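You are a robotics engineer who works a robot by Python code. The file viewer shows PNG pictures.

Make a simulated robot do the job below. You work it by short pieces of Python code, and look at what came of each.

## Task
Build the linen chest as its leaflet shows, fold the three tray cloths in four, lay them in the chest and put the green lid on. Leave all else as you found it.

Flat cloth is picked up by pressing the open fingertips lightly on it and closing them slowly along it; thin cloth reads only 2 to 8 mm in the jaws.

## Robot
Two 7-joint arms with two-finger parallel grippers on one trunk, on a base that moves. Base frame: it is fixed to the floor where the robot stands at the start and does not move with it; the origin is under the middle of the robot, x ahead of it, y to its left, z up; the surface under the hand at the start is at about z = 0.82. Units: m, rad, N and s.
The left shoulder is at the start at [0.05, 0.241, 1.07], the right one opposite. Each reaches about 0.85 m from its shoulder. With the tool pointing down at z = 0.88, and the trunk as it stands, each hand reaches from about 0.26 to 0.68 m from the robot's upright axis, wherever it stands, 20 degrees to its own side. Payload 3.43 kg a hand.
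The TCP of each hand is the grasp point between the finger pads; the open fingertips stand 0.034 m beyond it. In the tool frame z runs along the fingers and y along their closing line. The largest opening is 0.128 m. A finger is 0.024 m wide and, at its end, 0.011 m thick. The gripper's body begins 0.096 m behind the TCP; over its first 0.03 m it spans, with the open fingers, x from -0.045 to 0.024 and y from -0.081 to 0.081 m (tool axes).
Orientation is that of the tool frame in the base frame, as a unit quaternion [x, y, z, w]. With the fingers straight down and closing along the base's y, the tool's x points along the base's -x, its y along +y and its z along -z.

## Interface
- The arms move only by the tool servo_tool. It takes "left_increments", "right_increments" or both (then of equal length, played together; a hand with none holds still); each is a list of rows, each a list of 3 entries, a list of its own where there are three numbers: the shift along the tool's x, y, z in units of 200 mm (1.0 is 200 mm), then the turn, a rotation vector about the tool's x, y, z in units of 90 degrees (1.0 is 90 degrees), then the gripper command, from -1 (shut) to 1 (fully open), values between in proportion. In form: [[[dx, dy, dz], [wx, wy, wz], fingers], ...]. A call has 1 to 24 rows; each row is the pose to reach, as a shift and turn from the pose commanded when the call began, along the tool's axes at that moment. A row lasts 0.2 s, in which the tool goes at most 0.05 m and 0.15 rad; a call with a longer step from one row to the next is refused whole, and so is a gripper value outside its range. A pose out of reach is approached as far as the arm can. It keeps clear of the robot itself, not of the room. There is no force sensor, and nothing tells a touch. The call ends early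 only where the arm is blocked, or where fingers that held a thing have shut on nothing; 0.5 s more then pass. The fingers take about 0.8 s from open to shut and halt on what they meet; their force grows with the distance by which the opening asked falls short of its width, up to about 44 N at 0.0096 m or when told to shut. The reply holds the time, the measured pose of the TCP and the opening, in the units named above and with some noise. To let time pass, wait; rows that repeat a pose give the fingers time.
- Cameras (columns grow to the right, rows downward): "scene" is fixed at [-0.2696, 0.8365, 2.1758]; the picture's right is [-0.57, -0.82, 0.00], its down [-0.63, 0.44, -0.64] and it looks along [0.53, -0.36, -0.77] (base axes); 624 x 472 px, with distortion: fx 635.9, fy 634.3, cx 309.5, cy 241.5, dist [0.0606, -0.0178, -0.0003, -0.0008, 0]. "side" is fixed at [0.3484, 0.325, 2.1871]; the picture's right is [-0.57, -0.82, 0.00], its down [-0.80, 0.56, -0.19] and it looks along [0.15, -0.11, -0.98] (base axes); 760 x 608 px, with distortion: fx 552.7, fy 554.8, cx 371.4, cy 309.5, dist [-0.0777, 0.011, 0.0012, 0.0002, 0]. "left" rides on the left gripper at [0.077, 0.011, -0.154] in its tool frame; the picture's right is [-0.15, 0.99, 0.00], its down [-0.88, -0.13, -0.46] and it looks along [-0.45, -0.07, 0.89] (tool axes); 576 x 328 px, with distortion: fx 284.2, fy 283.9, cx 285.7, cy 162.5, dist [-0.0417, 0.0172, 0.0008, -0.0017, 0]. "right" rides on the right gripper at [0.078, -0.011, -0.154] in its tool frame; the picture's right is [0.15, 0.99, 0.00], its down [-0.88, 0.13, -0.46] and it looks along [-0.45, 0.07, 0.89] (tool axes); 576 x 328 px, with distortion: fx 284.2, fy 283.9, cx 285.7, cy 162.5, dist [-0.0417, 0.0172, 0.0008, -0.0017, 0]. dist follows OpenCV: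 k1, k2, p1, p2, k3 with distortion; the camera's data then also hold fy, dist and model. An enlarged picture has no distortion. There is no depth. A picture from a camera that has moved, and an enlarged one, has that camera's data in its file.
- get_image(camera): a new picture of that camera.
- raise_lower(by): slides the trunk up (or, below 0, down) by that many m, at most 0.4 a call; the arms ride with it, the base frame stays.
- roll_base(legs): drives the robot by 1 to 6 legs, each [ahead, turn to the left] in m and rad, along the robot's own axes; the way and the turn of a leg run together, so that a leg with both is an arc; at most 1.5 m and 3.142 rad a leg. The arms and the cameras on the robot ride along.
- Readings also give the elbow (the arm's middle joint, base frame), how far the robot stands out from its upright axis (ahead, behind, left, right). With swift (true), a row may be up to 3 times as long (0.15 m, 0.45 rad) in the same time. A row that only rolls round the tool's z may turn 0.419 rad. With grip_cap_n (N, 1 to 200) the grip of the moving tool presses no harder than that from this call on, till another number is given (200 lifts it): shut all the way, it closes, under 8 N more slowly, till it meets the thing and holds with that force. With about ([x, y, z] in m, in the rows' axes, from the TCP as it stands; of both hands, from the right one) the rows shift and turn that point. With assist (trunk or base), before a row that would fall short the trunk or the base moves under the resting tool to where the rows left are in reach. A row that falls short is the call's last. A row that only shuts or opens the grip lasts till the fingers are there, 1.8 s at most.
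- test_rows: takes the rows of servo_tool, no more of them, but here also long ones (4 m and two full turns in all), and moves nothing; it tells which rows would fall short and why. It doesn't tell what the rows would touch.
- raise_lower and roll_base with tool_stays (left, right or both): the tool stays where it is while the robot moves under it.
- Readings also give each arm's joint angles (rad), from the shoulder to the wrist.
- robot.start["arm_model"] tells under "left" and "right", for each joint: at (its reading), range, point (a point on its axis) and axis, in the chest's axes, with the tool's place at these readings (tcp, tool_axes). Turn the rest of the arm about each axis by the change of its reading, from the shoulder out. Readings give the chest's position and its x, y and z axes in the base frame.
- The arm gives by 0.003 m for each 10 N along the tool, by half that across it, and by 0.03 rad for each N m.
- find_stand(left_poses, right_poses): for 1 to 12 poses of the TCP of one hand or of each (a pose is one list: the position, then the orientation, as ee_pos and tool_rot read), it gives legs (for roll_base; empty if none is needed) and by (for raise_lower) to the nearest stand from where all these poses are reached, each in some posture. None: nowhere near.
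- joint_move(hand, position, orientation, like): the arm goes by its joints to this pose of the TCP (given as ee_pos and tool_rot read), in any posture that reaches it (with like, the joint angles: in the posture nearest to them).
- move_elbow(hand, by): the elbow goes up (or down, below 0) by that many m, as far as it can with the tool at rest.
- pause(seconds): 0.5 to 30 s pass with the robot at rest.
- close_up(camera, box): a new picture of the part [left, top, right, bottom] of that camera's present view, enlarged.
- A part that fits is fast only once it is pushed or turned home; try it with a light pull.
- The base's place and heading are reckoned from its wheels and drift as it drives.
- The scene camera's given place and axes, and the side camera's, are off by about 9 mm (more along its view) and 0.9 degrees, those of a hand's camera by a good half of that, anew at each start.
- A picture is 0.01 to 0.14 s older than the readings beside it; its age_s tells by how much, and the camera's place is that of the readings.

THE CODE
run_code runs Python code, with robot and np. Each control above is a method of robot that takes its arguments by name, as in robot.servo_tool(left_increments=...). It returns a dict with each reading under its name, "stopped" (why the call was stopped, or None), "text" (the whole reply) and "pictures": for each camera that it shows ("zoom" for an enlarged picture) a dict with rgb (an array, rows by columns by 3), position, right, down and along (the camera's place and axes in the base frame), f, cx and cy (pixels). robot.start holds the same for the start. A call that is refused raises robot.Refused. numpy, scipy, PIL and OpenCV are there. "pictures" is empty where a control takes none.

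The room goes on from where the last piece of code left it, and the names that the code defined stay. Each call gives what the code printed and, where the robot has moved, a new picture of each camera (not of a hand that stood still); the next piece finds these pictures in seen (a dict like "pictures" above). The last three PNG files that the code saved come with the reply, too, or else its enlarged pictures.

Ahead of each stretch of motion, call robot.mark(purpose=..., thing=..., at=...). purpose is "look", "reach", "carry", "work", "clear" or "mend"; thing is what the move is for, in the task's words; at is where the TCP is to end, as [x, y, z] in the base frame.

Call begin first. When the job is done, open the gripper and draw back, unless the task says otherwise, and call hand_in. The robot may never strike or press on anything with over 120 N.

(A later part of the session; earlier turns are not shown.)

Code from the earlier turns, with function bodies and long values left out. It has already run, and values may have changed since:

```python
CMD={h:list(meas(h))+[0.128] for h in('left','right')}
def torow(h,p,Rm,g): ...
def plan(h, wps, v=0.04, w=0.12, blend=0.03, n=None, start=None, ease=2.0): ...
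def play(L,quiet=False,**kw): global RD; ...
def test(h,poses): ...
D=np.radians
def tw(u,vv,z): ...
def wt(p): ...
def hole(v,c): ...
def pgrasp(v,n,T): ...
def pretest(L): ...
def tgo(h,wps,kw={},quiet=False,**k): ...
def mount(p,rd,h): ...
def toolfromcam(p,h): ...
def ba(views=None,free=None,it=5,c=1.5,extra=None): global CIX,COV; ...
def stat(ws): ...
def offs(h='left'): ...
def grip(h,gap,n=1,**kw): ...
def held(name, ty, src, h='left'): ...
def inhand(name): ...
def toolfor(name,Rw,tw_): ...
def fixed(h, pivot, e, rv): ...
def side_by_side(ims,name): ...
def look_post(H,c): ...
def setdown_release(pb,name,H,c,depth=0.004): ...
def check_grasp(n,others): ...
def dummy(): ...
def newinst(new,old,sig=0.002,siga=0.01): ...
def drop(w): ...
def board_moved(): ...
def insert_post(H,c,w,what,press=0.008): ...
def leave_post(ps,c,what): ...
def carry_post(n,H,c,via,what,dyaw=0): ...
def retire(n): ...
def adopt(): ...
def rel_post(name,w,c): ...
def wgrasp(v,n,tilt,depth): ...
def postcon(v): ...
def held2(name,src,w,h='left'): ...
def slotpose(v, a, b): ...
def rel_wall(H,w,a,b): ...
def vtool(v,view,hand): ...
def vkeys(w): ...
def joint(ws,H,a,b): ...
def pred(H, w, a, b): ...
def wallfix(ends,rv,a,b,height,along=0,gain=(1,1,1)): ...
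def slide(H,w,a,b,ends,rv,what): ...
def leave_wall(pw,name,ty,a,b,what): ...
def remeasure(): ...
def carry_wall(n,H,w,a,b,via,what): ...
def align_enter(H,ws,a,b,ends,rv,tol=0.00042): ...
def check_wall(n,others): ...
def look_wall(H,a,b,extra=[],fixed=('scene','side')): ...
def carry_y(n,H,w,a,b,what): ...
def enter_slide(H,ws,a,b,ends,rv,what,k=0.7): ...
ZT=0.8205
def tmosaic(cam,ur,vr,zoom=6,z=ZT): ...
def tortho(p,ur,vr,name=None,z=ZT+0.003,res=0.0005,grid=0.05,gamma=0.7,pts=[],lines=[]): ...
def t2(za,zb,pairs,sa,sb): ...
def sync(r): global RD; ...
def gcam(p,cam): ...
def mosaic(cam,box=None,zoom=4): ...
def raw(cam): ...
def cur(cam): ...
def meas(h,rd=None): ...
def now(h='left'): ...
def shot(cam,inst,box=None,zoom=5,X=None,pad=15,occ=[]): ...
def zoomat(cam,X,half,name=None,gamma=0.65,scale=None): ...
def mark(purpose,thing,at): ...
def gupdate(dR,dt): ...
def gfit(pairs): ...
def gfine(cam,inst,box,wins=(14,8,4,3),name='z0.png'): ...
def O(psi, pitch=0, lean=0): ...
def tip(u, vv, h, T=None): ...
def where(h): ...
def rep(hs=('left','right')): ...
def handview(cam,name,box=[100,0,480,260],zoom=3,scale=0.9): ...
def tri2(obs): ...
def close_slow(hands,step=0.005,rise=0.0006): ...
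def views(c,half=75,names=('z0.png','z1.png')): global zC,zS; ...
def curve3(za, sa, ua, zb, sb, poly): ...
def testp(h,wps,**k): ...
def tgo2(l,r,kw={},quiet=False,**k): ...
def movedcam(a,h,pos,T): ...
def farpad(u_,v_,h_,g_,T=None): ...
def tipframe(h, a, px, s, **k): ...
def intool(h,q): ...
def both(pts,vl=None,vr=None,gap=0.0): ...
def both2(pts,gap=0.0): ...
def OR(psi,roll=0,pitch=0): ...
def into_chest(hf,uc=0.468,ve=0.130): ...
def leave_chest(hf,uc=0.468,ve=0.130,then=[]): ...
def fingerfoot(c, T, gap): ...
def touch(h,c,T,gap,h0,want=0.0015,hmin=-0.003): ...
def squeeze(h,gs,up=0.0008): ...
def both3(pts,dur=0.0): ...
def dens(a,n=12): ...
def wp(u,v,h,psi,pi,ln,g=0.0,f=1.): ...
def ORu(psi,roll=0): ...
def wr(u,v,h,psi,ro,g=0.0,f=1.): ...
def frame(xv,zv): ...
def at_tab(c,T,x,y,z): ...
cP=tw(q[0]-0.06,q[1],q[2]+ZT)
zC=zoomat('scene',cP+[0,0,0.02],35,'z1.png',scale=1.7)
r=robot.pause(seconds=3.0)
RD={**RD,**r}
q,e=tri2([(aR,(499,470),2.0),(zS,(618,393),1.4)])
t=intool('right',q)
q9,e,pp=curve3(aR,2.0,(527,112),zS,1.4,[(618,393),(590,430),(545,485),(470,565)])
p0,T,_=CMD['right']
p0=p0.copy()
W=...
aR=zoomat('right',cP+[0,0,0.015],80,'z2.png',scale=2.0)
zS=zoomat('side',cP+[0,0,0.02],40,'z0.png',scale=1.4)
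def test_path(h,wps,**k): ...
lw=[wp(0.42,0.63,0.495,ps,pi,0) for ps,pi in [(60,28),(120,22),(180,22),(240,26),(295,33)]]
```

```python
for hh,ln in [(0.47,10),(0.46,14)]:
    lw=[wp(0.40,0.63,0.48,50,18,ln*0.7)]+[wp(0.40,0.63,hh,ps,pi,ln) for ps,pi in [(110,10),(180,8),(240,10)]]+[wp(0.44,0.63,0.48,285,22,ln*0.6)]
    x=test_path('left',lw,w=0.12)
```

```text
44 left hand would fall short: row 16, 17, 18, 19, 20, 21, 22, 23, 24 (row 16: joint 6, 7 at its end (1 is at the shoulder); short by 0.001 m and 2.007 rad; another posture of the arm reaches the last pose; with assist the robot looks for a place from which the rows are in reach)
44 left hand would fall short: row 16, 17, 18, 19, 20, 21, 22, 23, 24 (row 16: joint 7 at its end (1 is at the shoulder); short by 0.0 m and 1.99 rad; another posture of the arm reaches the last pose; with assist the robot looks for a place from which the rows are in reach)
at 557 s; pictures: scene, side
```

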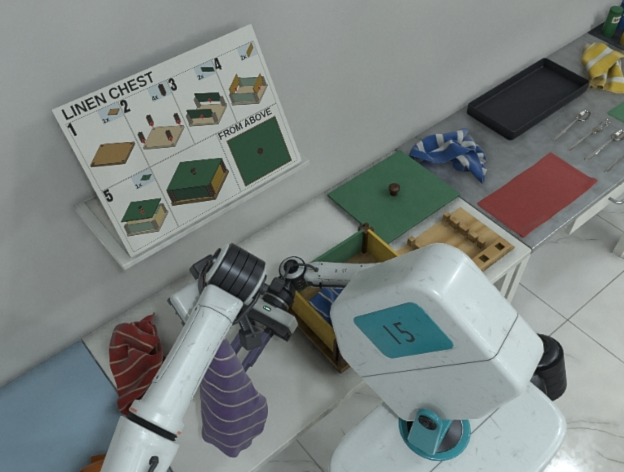

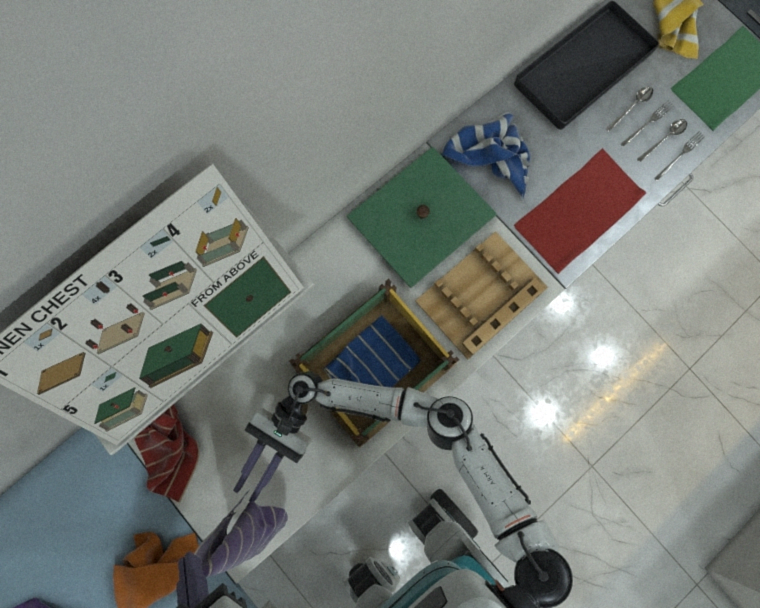

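```python
def test_path(h,wps,**k):
    x=plan(h,wps,**k)
    rows=[torow(h,*q) for q in [x[int(i)] for i in np.linspace(0,len(x)-1,min(24,len(x)))]]
    prev=np.zeros(3)
    for r_ in rows:
        w_=np.array(r_[1]);n_=np.linalg.norm(w_)
        if n_>1e-6:
            alt=w_-4*w_/n_
            if np.linalg.norm(alt-prev)<np.linalg.norm(w_-prev): w_=alt
        r_[1]=w_.tolist();prev=w_
    r=robot.test_rows(**{h+'_increments':rows});print(len(x),r['text']);return x
for hh,ln in [(0.475,10),(0.47,14)]:
    lw=[wp(0.40,0.63,0.485,50,18,ln*0.7)]+[wp(0.40,0.63,hh,ps,pi,ln) for ps,pi in [(110,10),(180,8),(240,10)]]+[wp(0.44,0.63,0.48,290,20,ln*0.8)]
    x=test_path('left',lw,w=0.12)
```

```text
44 every row is in reach
44 every row is in reach
at 557 s; pictures: scene, side
```

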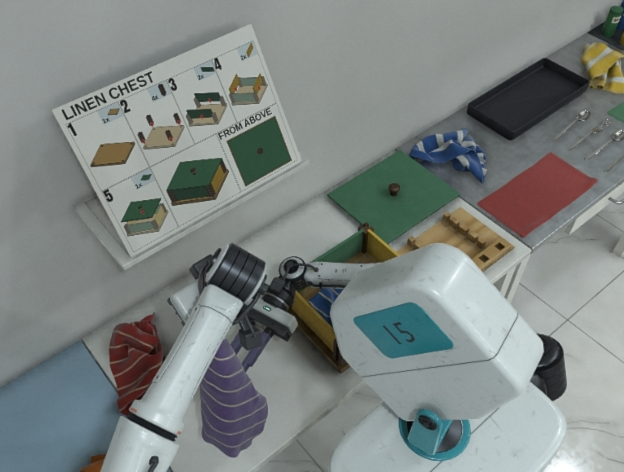

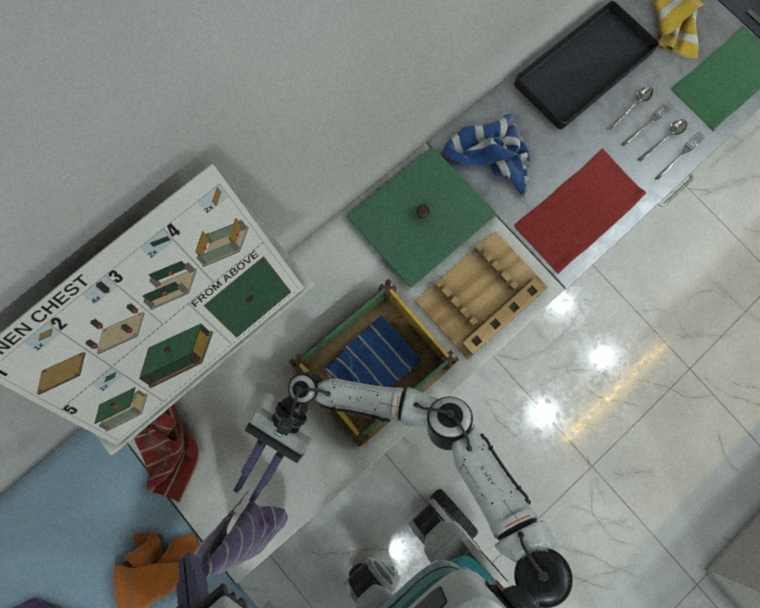

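```python
lw=[wp(0.40,0.63,0.485,50,18,7)]+[wp(0.40,0.63,0.475,ps,pi,10) for ps,pi in [(110,10),(180,8),(240,14)]]+[wp(0.43,0.63,0.49,290,30,2)]
a=test_path('left',lw,w=0.125)
p0,T,_=CMD['right']
b=test_path('right',[(p0+T@np.array([0,0,-0.08]),T,0.026),wp(0.36,0.46,0.17,-115,-76,0,0.026)],v=0.02)
mark('work','tray cloth',lw[-1][0])
play({'left':[tuple(CMD['left'])]*3+a,'right':b})
r=robot.pause(seconds=3.0);RD={**RD,**r}
views((0.42,0.60,ZT+0.2),100)
aR=zoomat('right',tw(0.41,0.6,ZT+0.16),170,'z2.png',scale=2.0)
```

```text
43 every row is in reach
13 every row is in reach
left t=567.2 tip [0.4306 0.6308 0.4898] err [ 0.5  0.9 -0.3] gap 0.0015 q [ 2.58  0.63 -2.11  1.31 -0.56  1.45  2.51] elb [0.13 0.9  1.43]
right t=567.2 tip [0.3608 0.4601 0.1701] err [ 0.9  0.  -0. ] gap 0.0274 q [ 0.98  1.16 -1.52  2.22 -0.74  0.01 -1.34] elb [ 0.11 -0.03  1.14]
at 571 s; pictures: scene, right, left, side, z0.png, z1.png, z2.png
```

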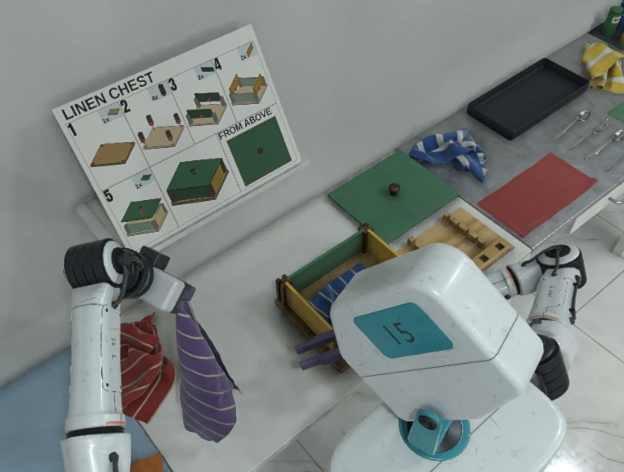

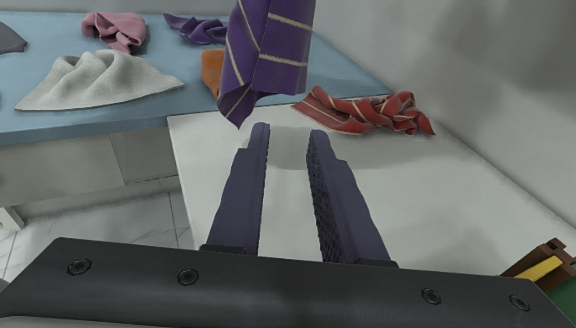

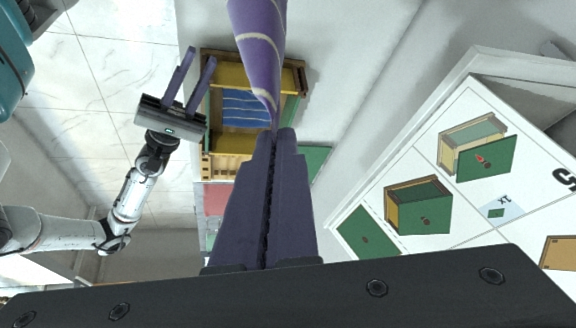

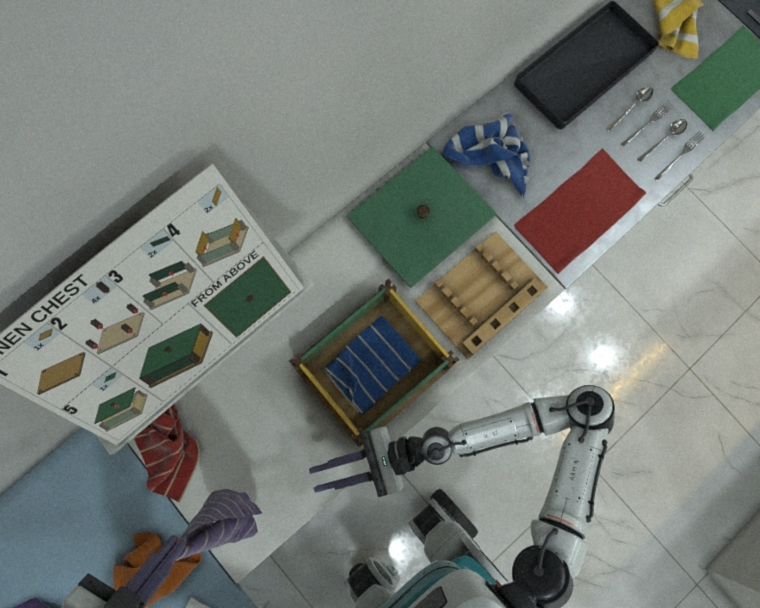

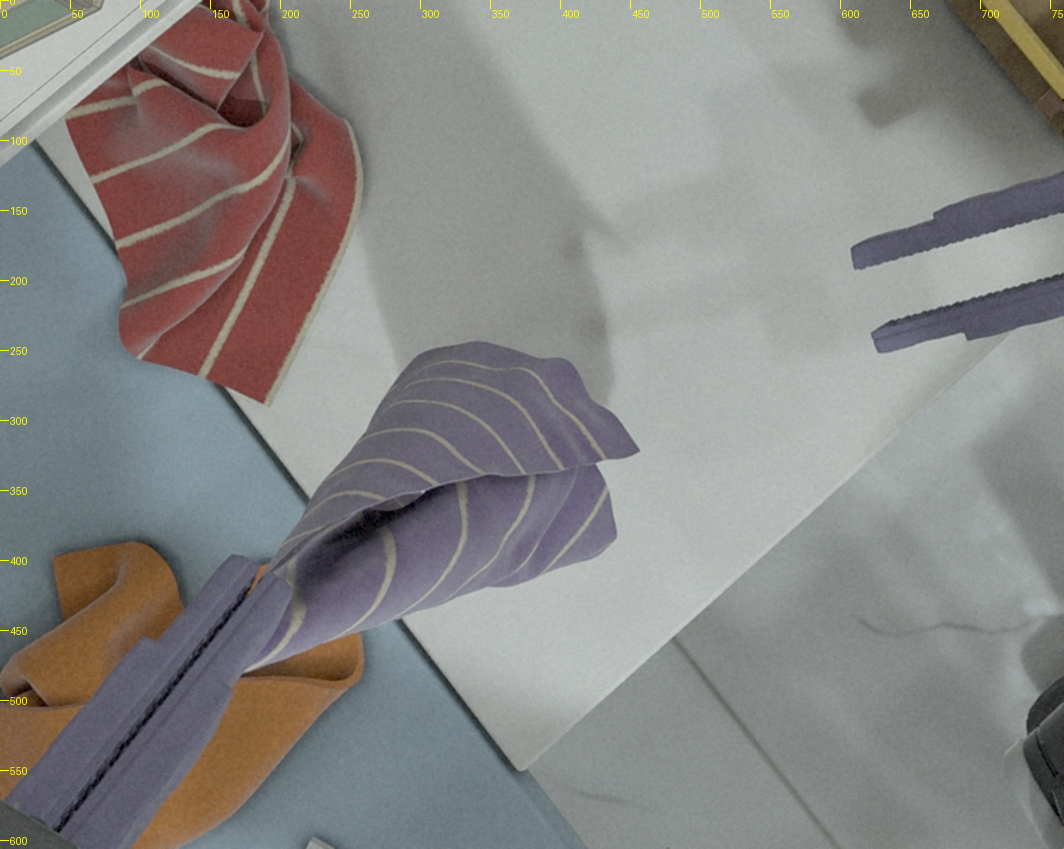

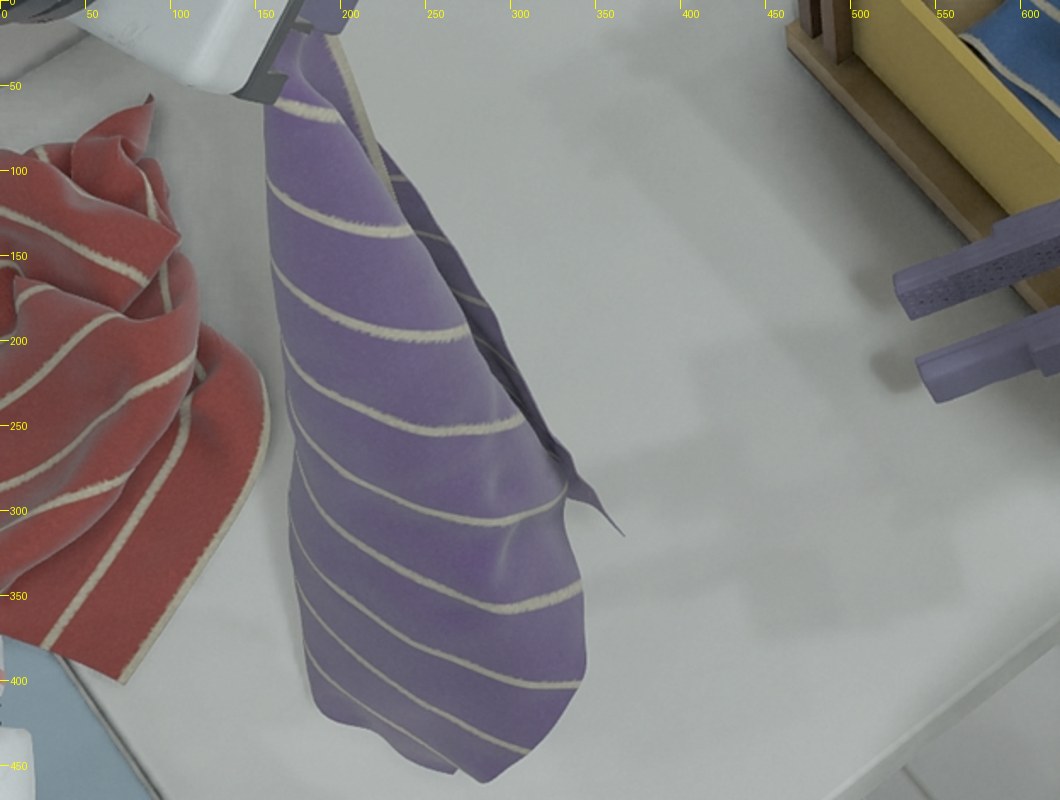

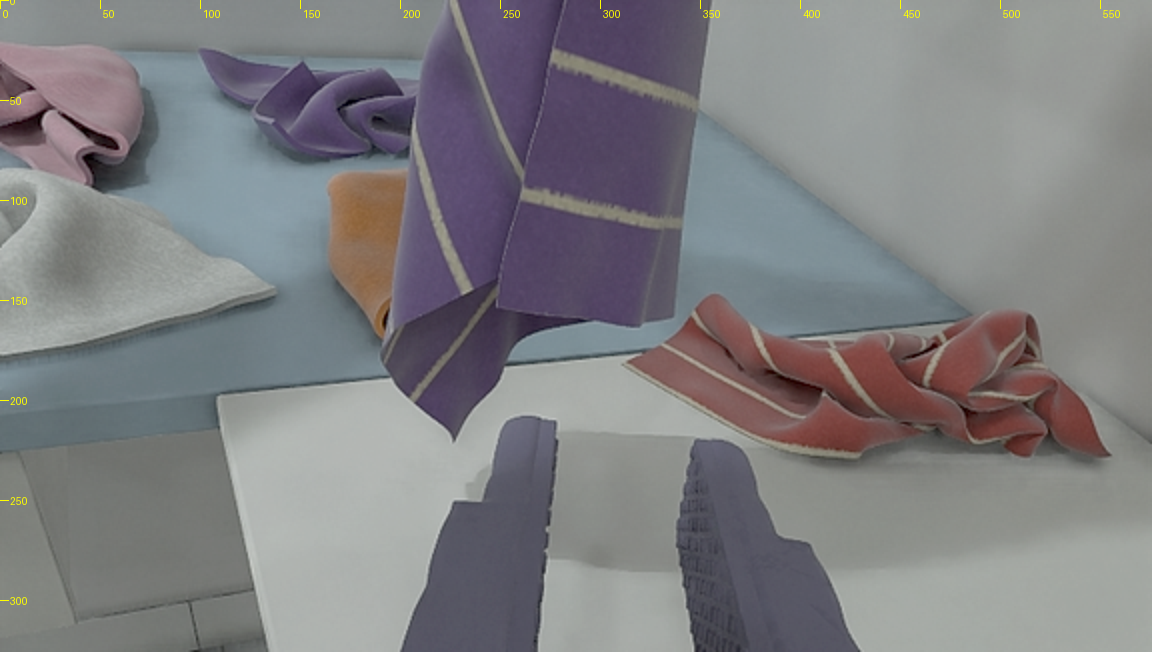

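```python
q,e=tri2([(aR,(497,306),2.0),(zS,(640,451),1.4),(zC,(624,536),1.7)]);print(q,e,q-where('left'))
lw=[wp(0.50,0.585,0.49,314,30,2)]
a=test_path('left',lw,v=0.012)
d=q-where('left');ca,sa=np.cos(D(24)),np.sin(D(24))
qn=np.array([0.50+ca*d[0]-sa*d[1],0.585+sa*d[0]+ca*d[1],q[2]]);print(qn)
cP=tw(qn[0],qn[1],ZT+qn[2])
for ps in (-135,-148):
    Tr=O(ps,-58)
    b=test_path('right',[(at_tab(cP,Tr,0.01,0,-0.06),Tr,0.026),(at_tab(cP,Tr,0.01,0,0.025),Tr,0.026),wp(0.40,0.46,0.25,-110,-30,4),wp(0.35,0.385,0.35,-90,8,8)],v=0.03)
```

```text
[0.3795 0.5916 0.1393] [0.0014, 0.0016, 0.0003] [-0.0512 -0.039  -0.3502]
9 every row is in reach
[0.4691 0.5286 0.1393]
21 right hand would fall short: row 14, 15, 16, 17, 18, 19, 20, 21 (row 14: joint 7 at its end (1 is at the shoulder); short by 0.022 m and 0.087 rad; another posture of the arm reaches the last pose; with assist the robot looks for a place from which the rows are in reach)
23 right hand would fall short: row 16, 17, 18, 19, 20, 21, 22, 23 (row 16: joint 7 at its end (1 is at the shoulder); short by 0.017 m and 0.087 rad; another posture of the arm reaches the last pose; with assist the robot looks for a place from which the rows are in reach)
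at 571 s; pictures: scene, side
```

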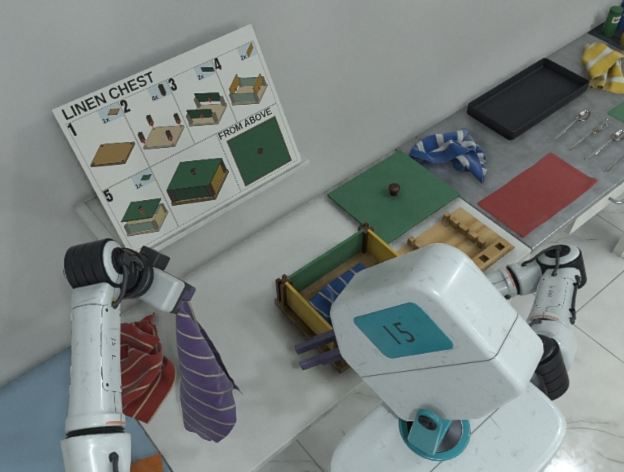

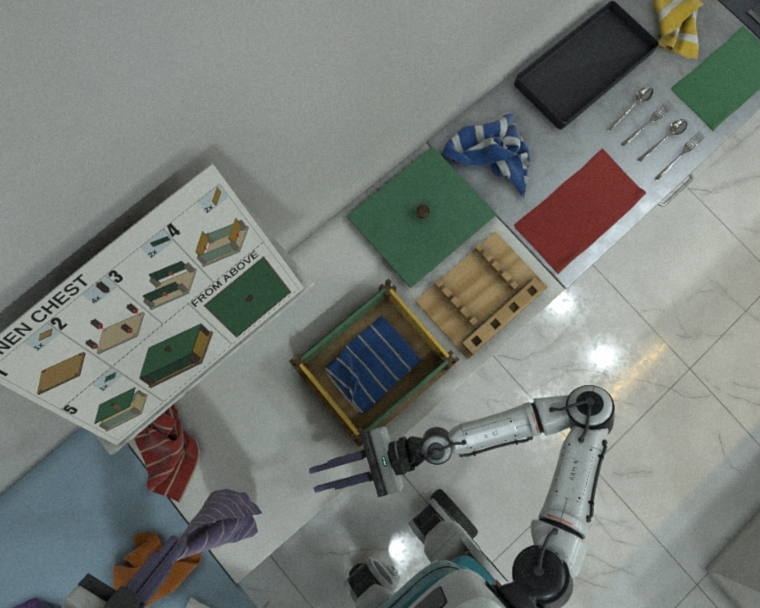

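```python
for ps,pi in ((-140,-55),(-148,-52)):
    Tr=O(ps,pi)
    b=test_path('right',[wp(0.38,0.46,0.17,-108,-55,0,0.026),wp(0.40,0.47,0.18,-125,-48,0,0.026),(at_tab(cP,Tr,0.01,0,-0.06),Tr,0.026),(at_tab(cP,Tr,0.01,0,0.025),Tr,0.026),wp(0.40,0.46,0.25,-110,-25,4),wp(0.35,0.385,0.35,-90,8,8)],v=0.03)
```

```text
25 right hand would fall short: row 19, 20, 21, 22, 23, 24 (row 19: joint 7 at its end (1 is at the shoulder); short by 0.023 m and 0.105 rad; another posture of the arm reaches the last pose; with assist the robot looks for a place from which the rows are in reach)
26 right hand would fall short: row 19, 20, 21, 22, 23, 24 (row 19: joint 7 at its end (1 is at the shoulder); short by 0.018 m and 0.087 rad; another posture of the arm reaches the last pose; with assist the robot looks for a place from which the rows are in reach)
at 571 s; pictures: scene, side
```

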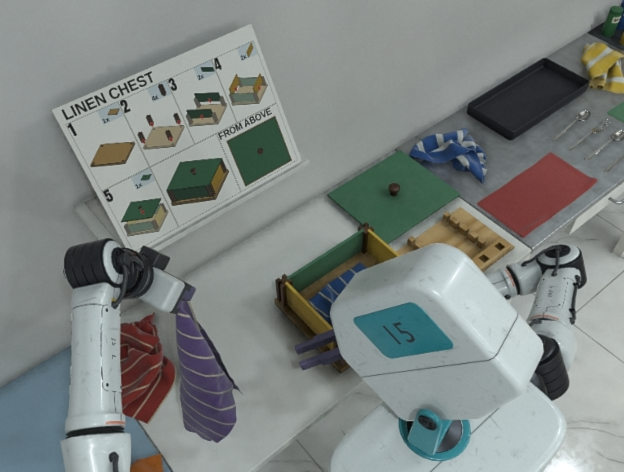

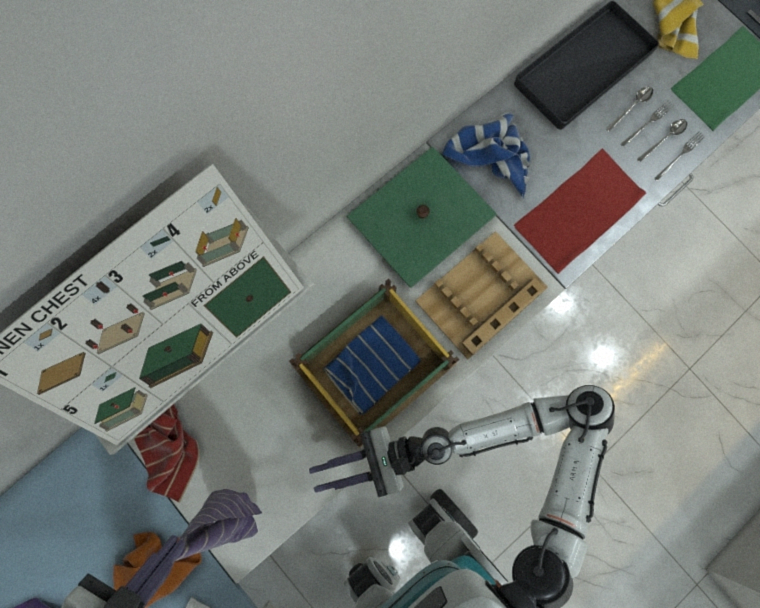

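```python
for pre in ([wp(0.38,0.46,0.17,-95,-65,0,0.026),wp(0.40,0.47,0.18,-105,-45,0,0.026),wp(0.41,0.48,0.18,-125,-42,0,0.026)],):
  for ps,pi in ((-125,-50),(-135,-45),(-148,-45),(-148,-35)):
    Tr=O(ps,pi);print(ps,pi,end=' ')
    b=test_path('right',pre+[(at_tab(cP,Tr,0.01,0,-0.06),Tr,0.026),(at_tab(cP,Tr,0.01,0,0.025),Tr,0.026),wp(0.40,0.46,0.25,-115,-15,4),wp(0.35,0.385,0.35,-90,8,8)],v=0.03)
```

```text
-125 -50 26 every row is in reach
-135 -45 26 every row is in reach
-148 -45 29 every row is in reach
-148 -35 28 every row is in reach
at 571 s; pictures: scene, side
```

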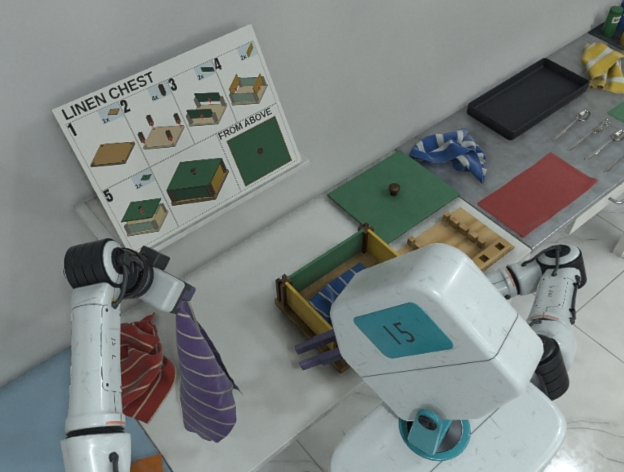

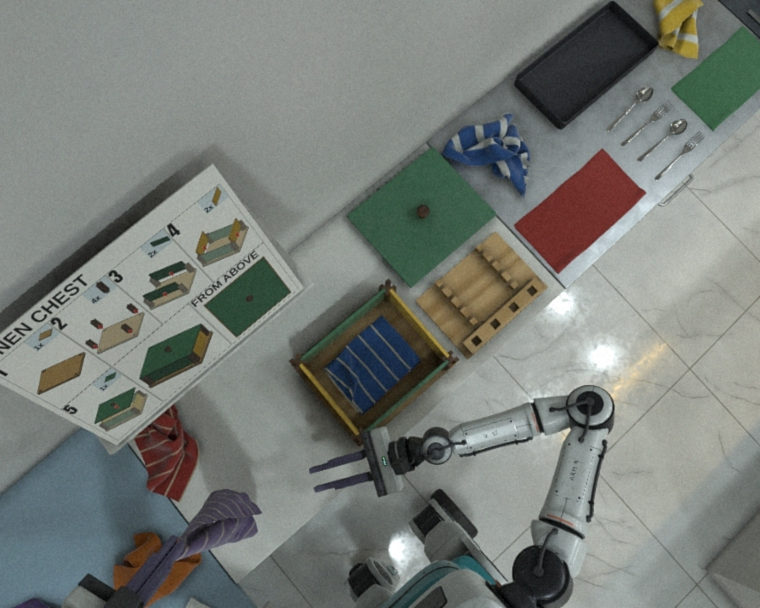

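```python
Tr=O(-146,-48)
rw=pre+[(at_tab(cP,Tr,0.01,0,-0.06),Tr,0.026)]
test_path('right',rw+[(at_tab(cP,Tr,0.01,0,0.025),Tr,0.026),wp(0.40,0.46,0.25,-115,-15,4),wp(0.35,0.385,0.35,-90,8,8)],v=0.03)
rw[1]=wp(0.385,0.455,0.18,-105,-45,0,0.026);rw[2]=wp(0.40,0.47,0.185,-125,-42,0,0.026)
mark('reach','tray cloth',rw[-1][0])
tgo2(lw,rw,v=0.03,w=0.10)
r=robot.pause(seconds=3.0);RD={**RD,**r}
aR=zoomat('right',cP+[0,0,0.015],100,'z2.png',scale=2.0)
zS=zoomat('side',cP+[0,0,0.02],50,'z0.png',scale=1.4)
zC=zoomat('scene',cP+[0,0,0.02],45,'z1.png',scale=1.7)
```

```text
29 every row is in reach
left t=575.5 tip [0.5003 0.5849 0.4893] err [ 0.2 -0.1 -0.8] gap 0.0015 q [ 2.58  0.4  -2.2   1.21 -0.61  1.26  2.92] elb [0.15 0.83 1.45]
right t=575.5 tip [0.4377 0.5076 0.1865] err [ 0.   0.2 -0.5] gap 0.0274 q [ 1.83  0.51 -1.93  2.17 -2.4   0.96  1.45] elb [0.26 0.11 1.28]
at 579 s; pictures: scene, right, left, side, z2.png, z0.png, z1.png
```

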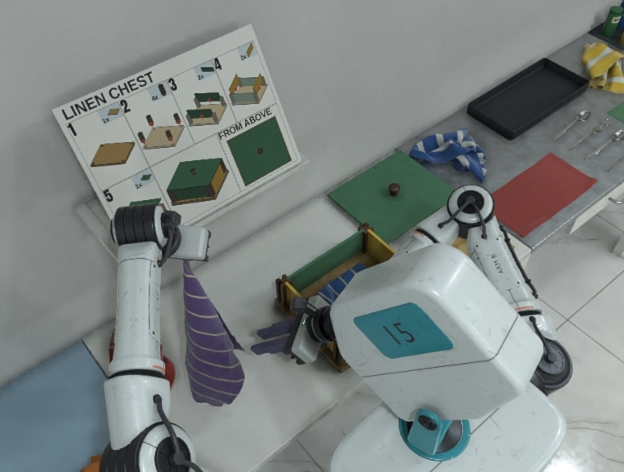

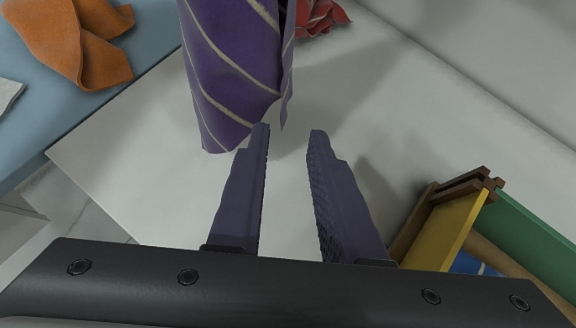

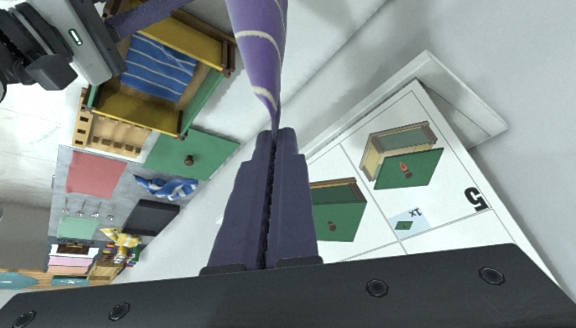

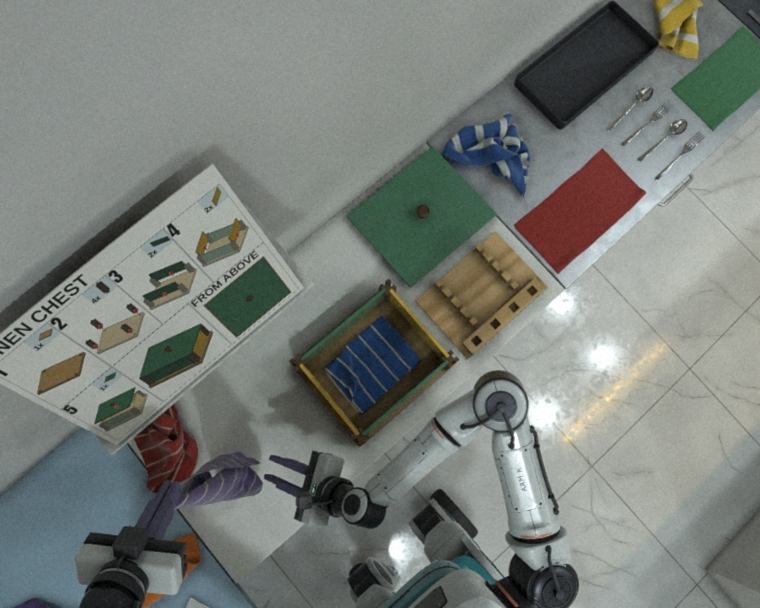

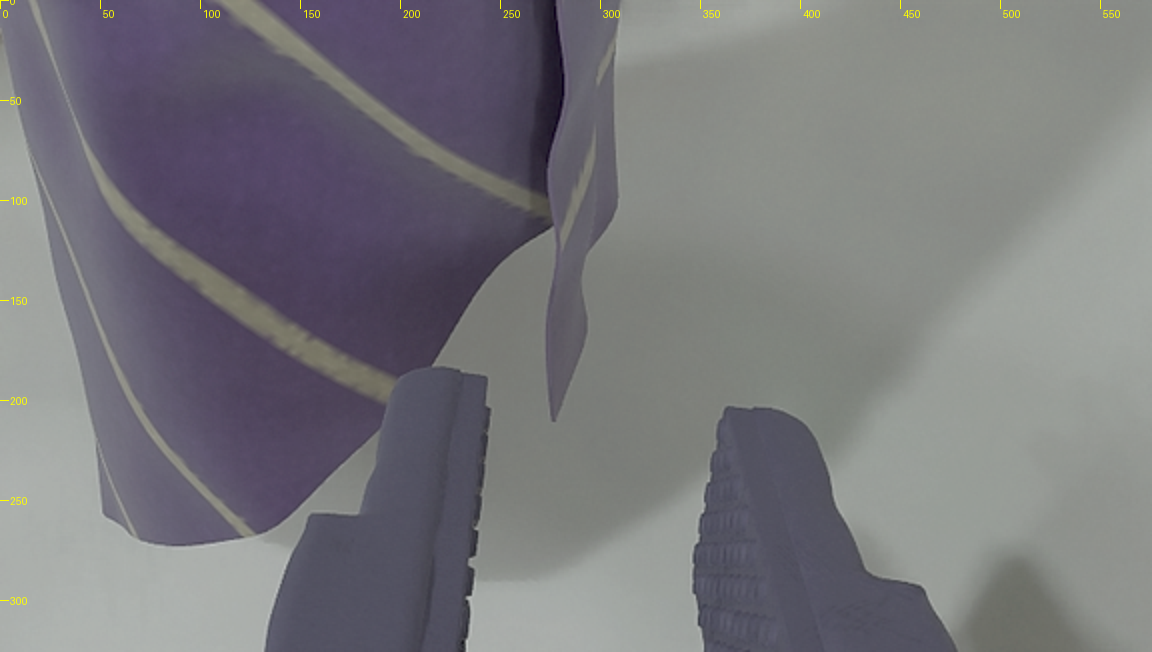

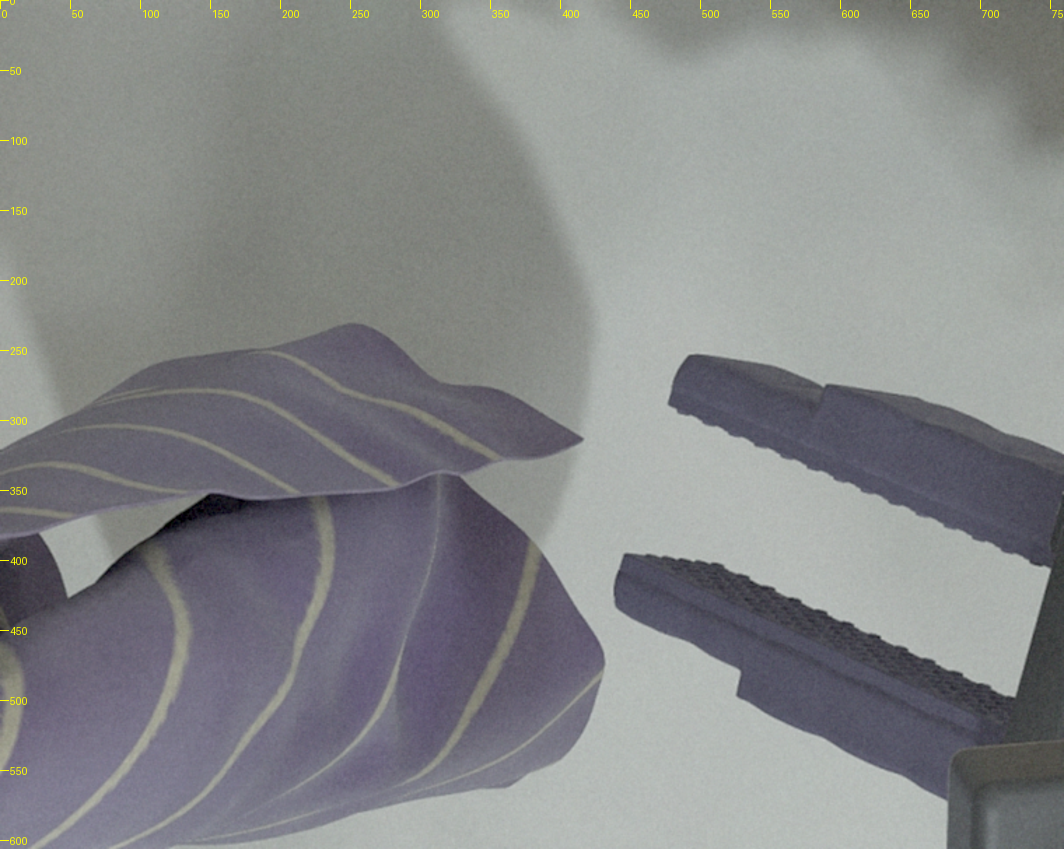

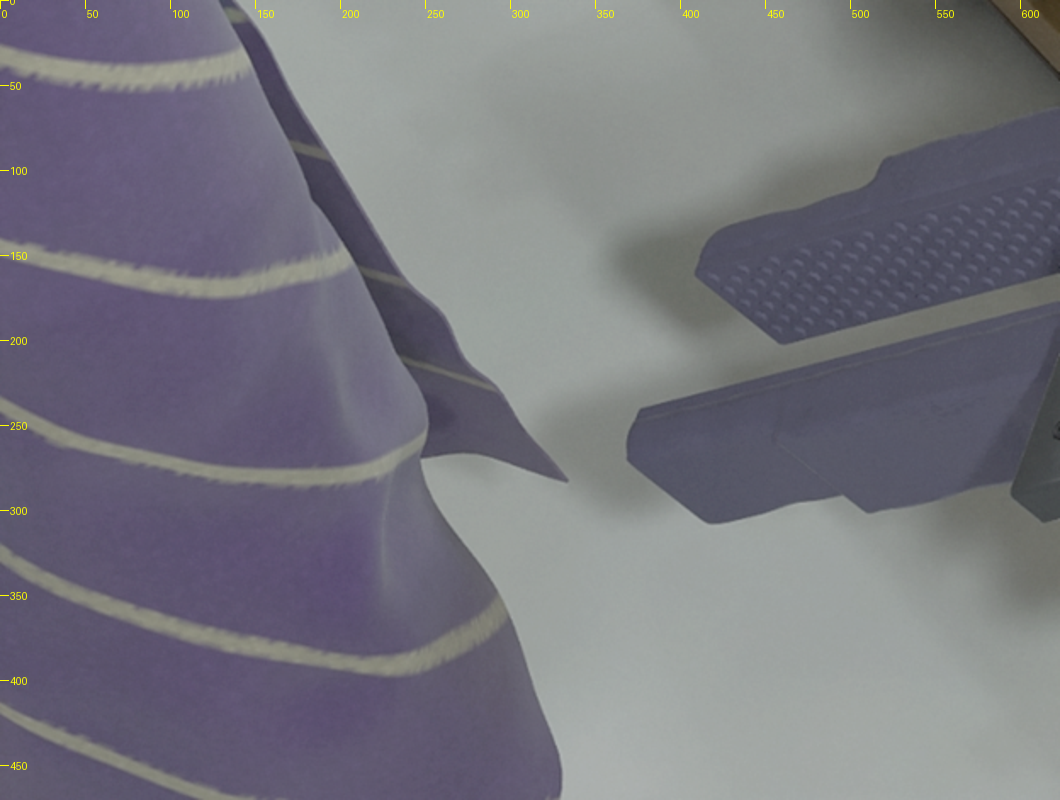

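```python
q,e=tri2([(aR,(554,421),2.0),(zS,(583,438),1.4),(zC,(568,482),1.7)]);t=intool('right',q);print(q,e,t)
q9,e=tri2([(aR,(562,248),2.0),(zS,(500,459),1.4),(zC,(496,390),1.7)]);t9=intool('right',q9);print(q9,e,t9)
for a_,b_ in [((545,212),(440,477)),((392,392),(535,540))]:
    qq,e=tri2([(aR,a_,2.0),(zS,b_,1.4)]);print('other',qq,e,intool('right',qq))
qq,e,pp=curve3(aR,2.0,(587,332),zS,1.4,[(583,438),(530,405),(490,387),(440,382)]);print('end edge',intool('right',qq),e)
```

```text
[0.4623 0.5268 0.1374] [0.0015, 0.0013, 0.0004] [-0.0156 -0.002   0.0559]
[0.4682 0.535  0.172 ] [0.0019, 0.0015, 0.0005] [ 0.0165 -0.0055  0.0398]
other [0.4737 0.5443 0.168 ] [0.004, 0.004] [ 0.0201 -0.0101  0.0498]
other [0.4528 0.5502 0.1292] [0.0003, 0.0003] [-0.0182 -0.0267  0.0652]
end edge [0.0048 0.0016 0.0388] 0.0
at 579 s; pictures: none, as the robot has not moved
```

```python
p0,T,_=CMD['right'];p0=p0.copy()
W=[(p0+T@np.array([-0.010,0.002,0.038]),T,0.02,1),(p0+T@np.array([-0.010,0.002,0.071]),T,0.02,0.6)]
mark('reach','tray cloth',W[-1][0])
tgo('right',W,v=0.025,blend=0.008)
aR=zoomat('right',cP+[0,0,0.01],80,'z2.png',scale=2.0)
zS=zoomat('side',cP+[0,0,0.02],40,'z0.png',scale=1.4)
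zC=zoomat('scene',cP+[0,0,0.01],30,'z1.png',scale=1.7)
```

```text
right t=580.3 tip [0.4773 0.5316 0.1322] err [0.3 0.1 0.2] gap 0.0204 q [ 1.69  0.4  -1.97  1.95 -2.51  0.87  1.44] elb [0.28 0.14 1.24]
at 581 s; pictures: scene, right, side, z2.png, z0.png, z1.png
```

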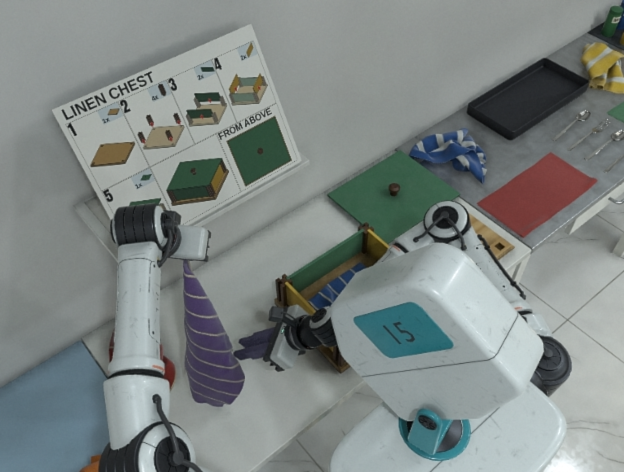

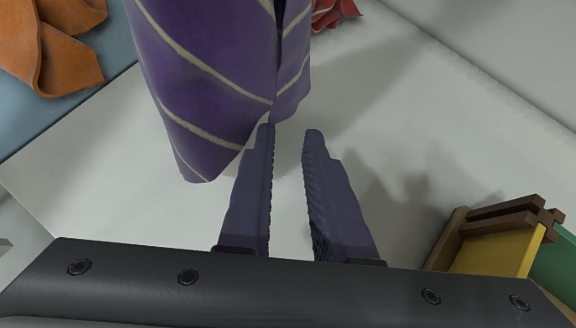

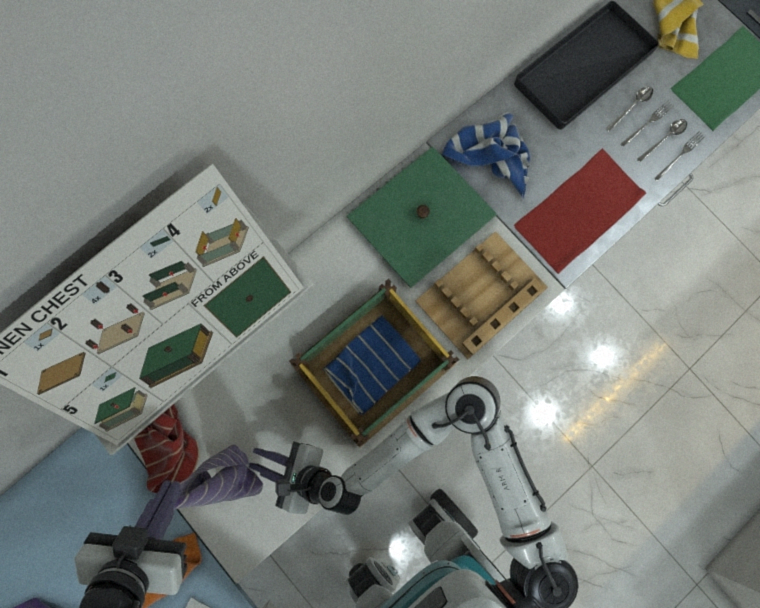

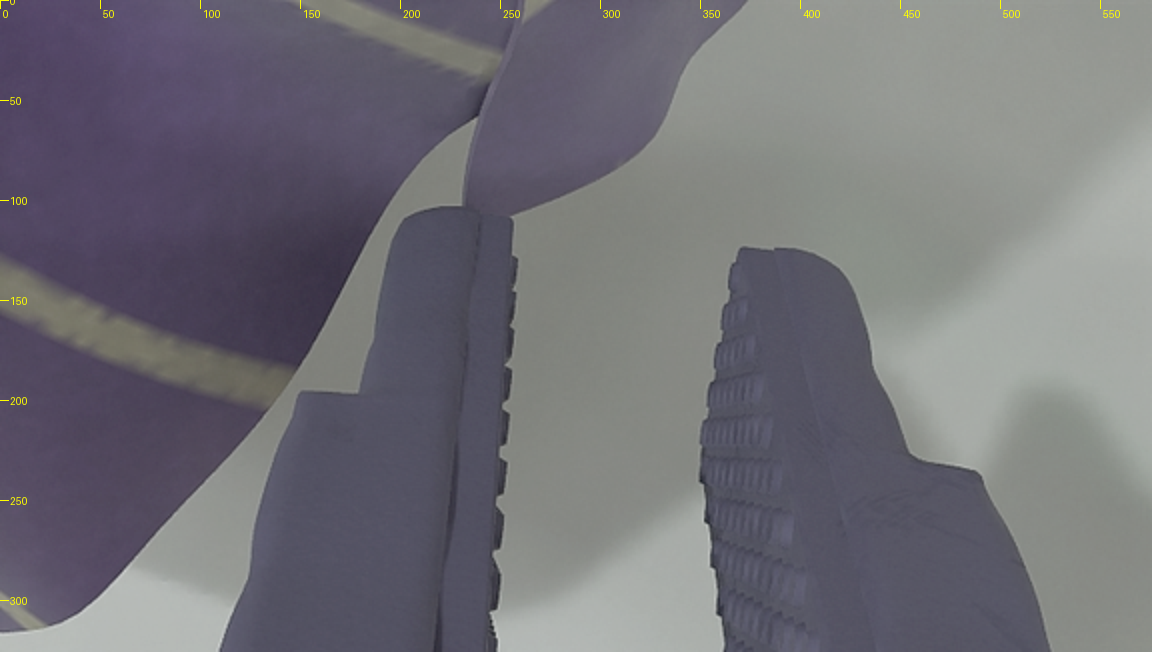

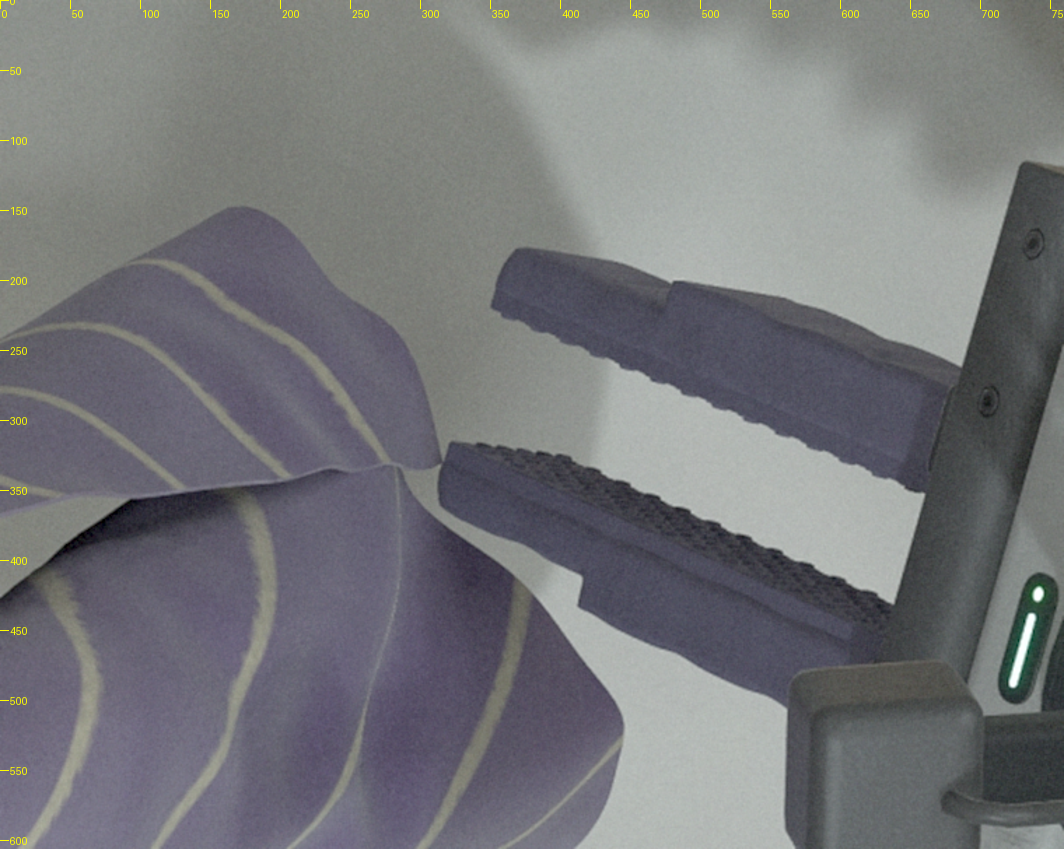

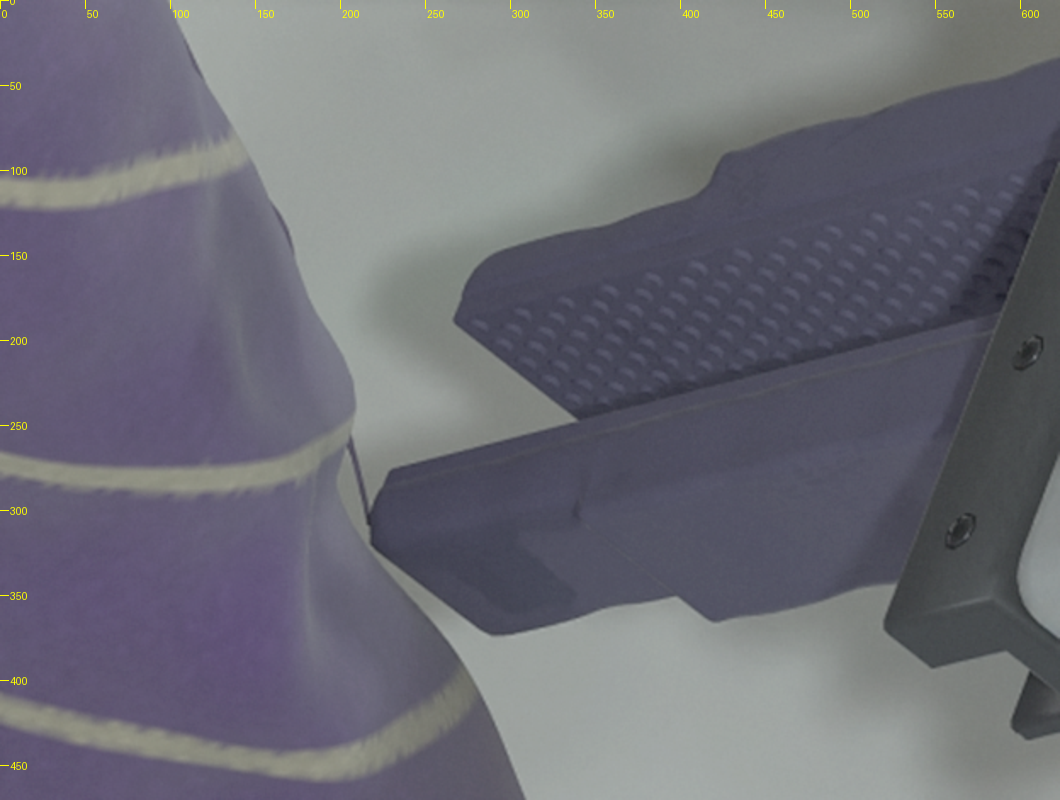

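```python
p0,T,_=CMD['right'];p0=p0.copy()
W=[(p0+T@np.array([0.002,-0.006,-0.04]),T,0.024,1)]
mark('mend','tray cloth',W[-1][0])
tgo('right',W,v=0.012)
r=robot.pause(seconds=3.0);RD={**RD,**r}
aR=zoomat('right',cP+[0,0,0.01],80,'z2.png',scale=2.0)
zS=zoomat('side',cP+[0,0,0.02],40,'z0.png',scale=1.4)
zC=zoomat('scene',cP+[0,0,0.01],30,'z1.png',scale=1.7)
```

```text
right t=581.9 tip [0.4501 0.5204 0.1598] err [-0.  -0.1 -0.5] gap 0.0235 q [ 1.74  0.46 -1.94  2.09 -2.47  0.95  1.45] elb [0.28 0.12 1.26]
at 585 s; pictures: scene, right, side, z2.png, z0.png, z1.png
```

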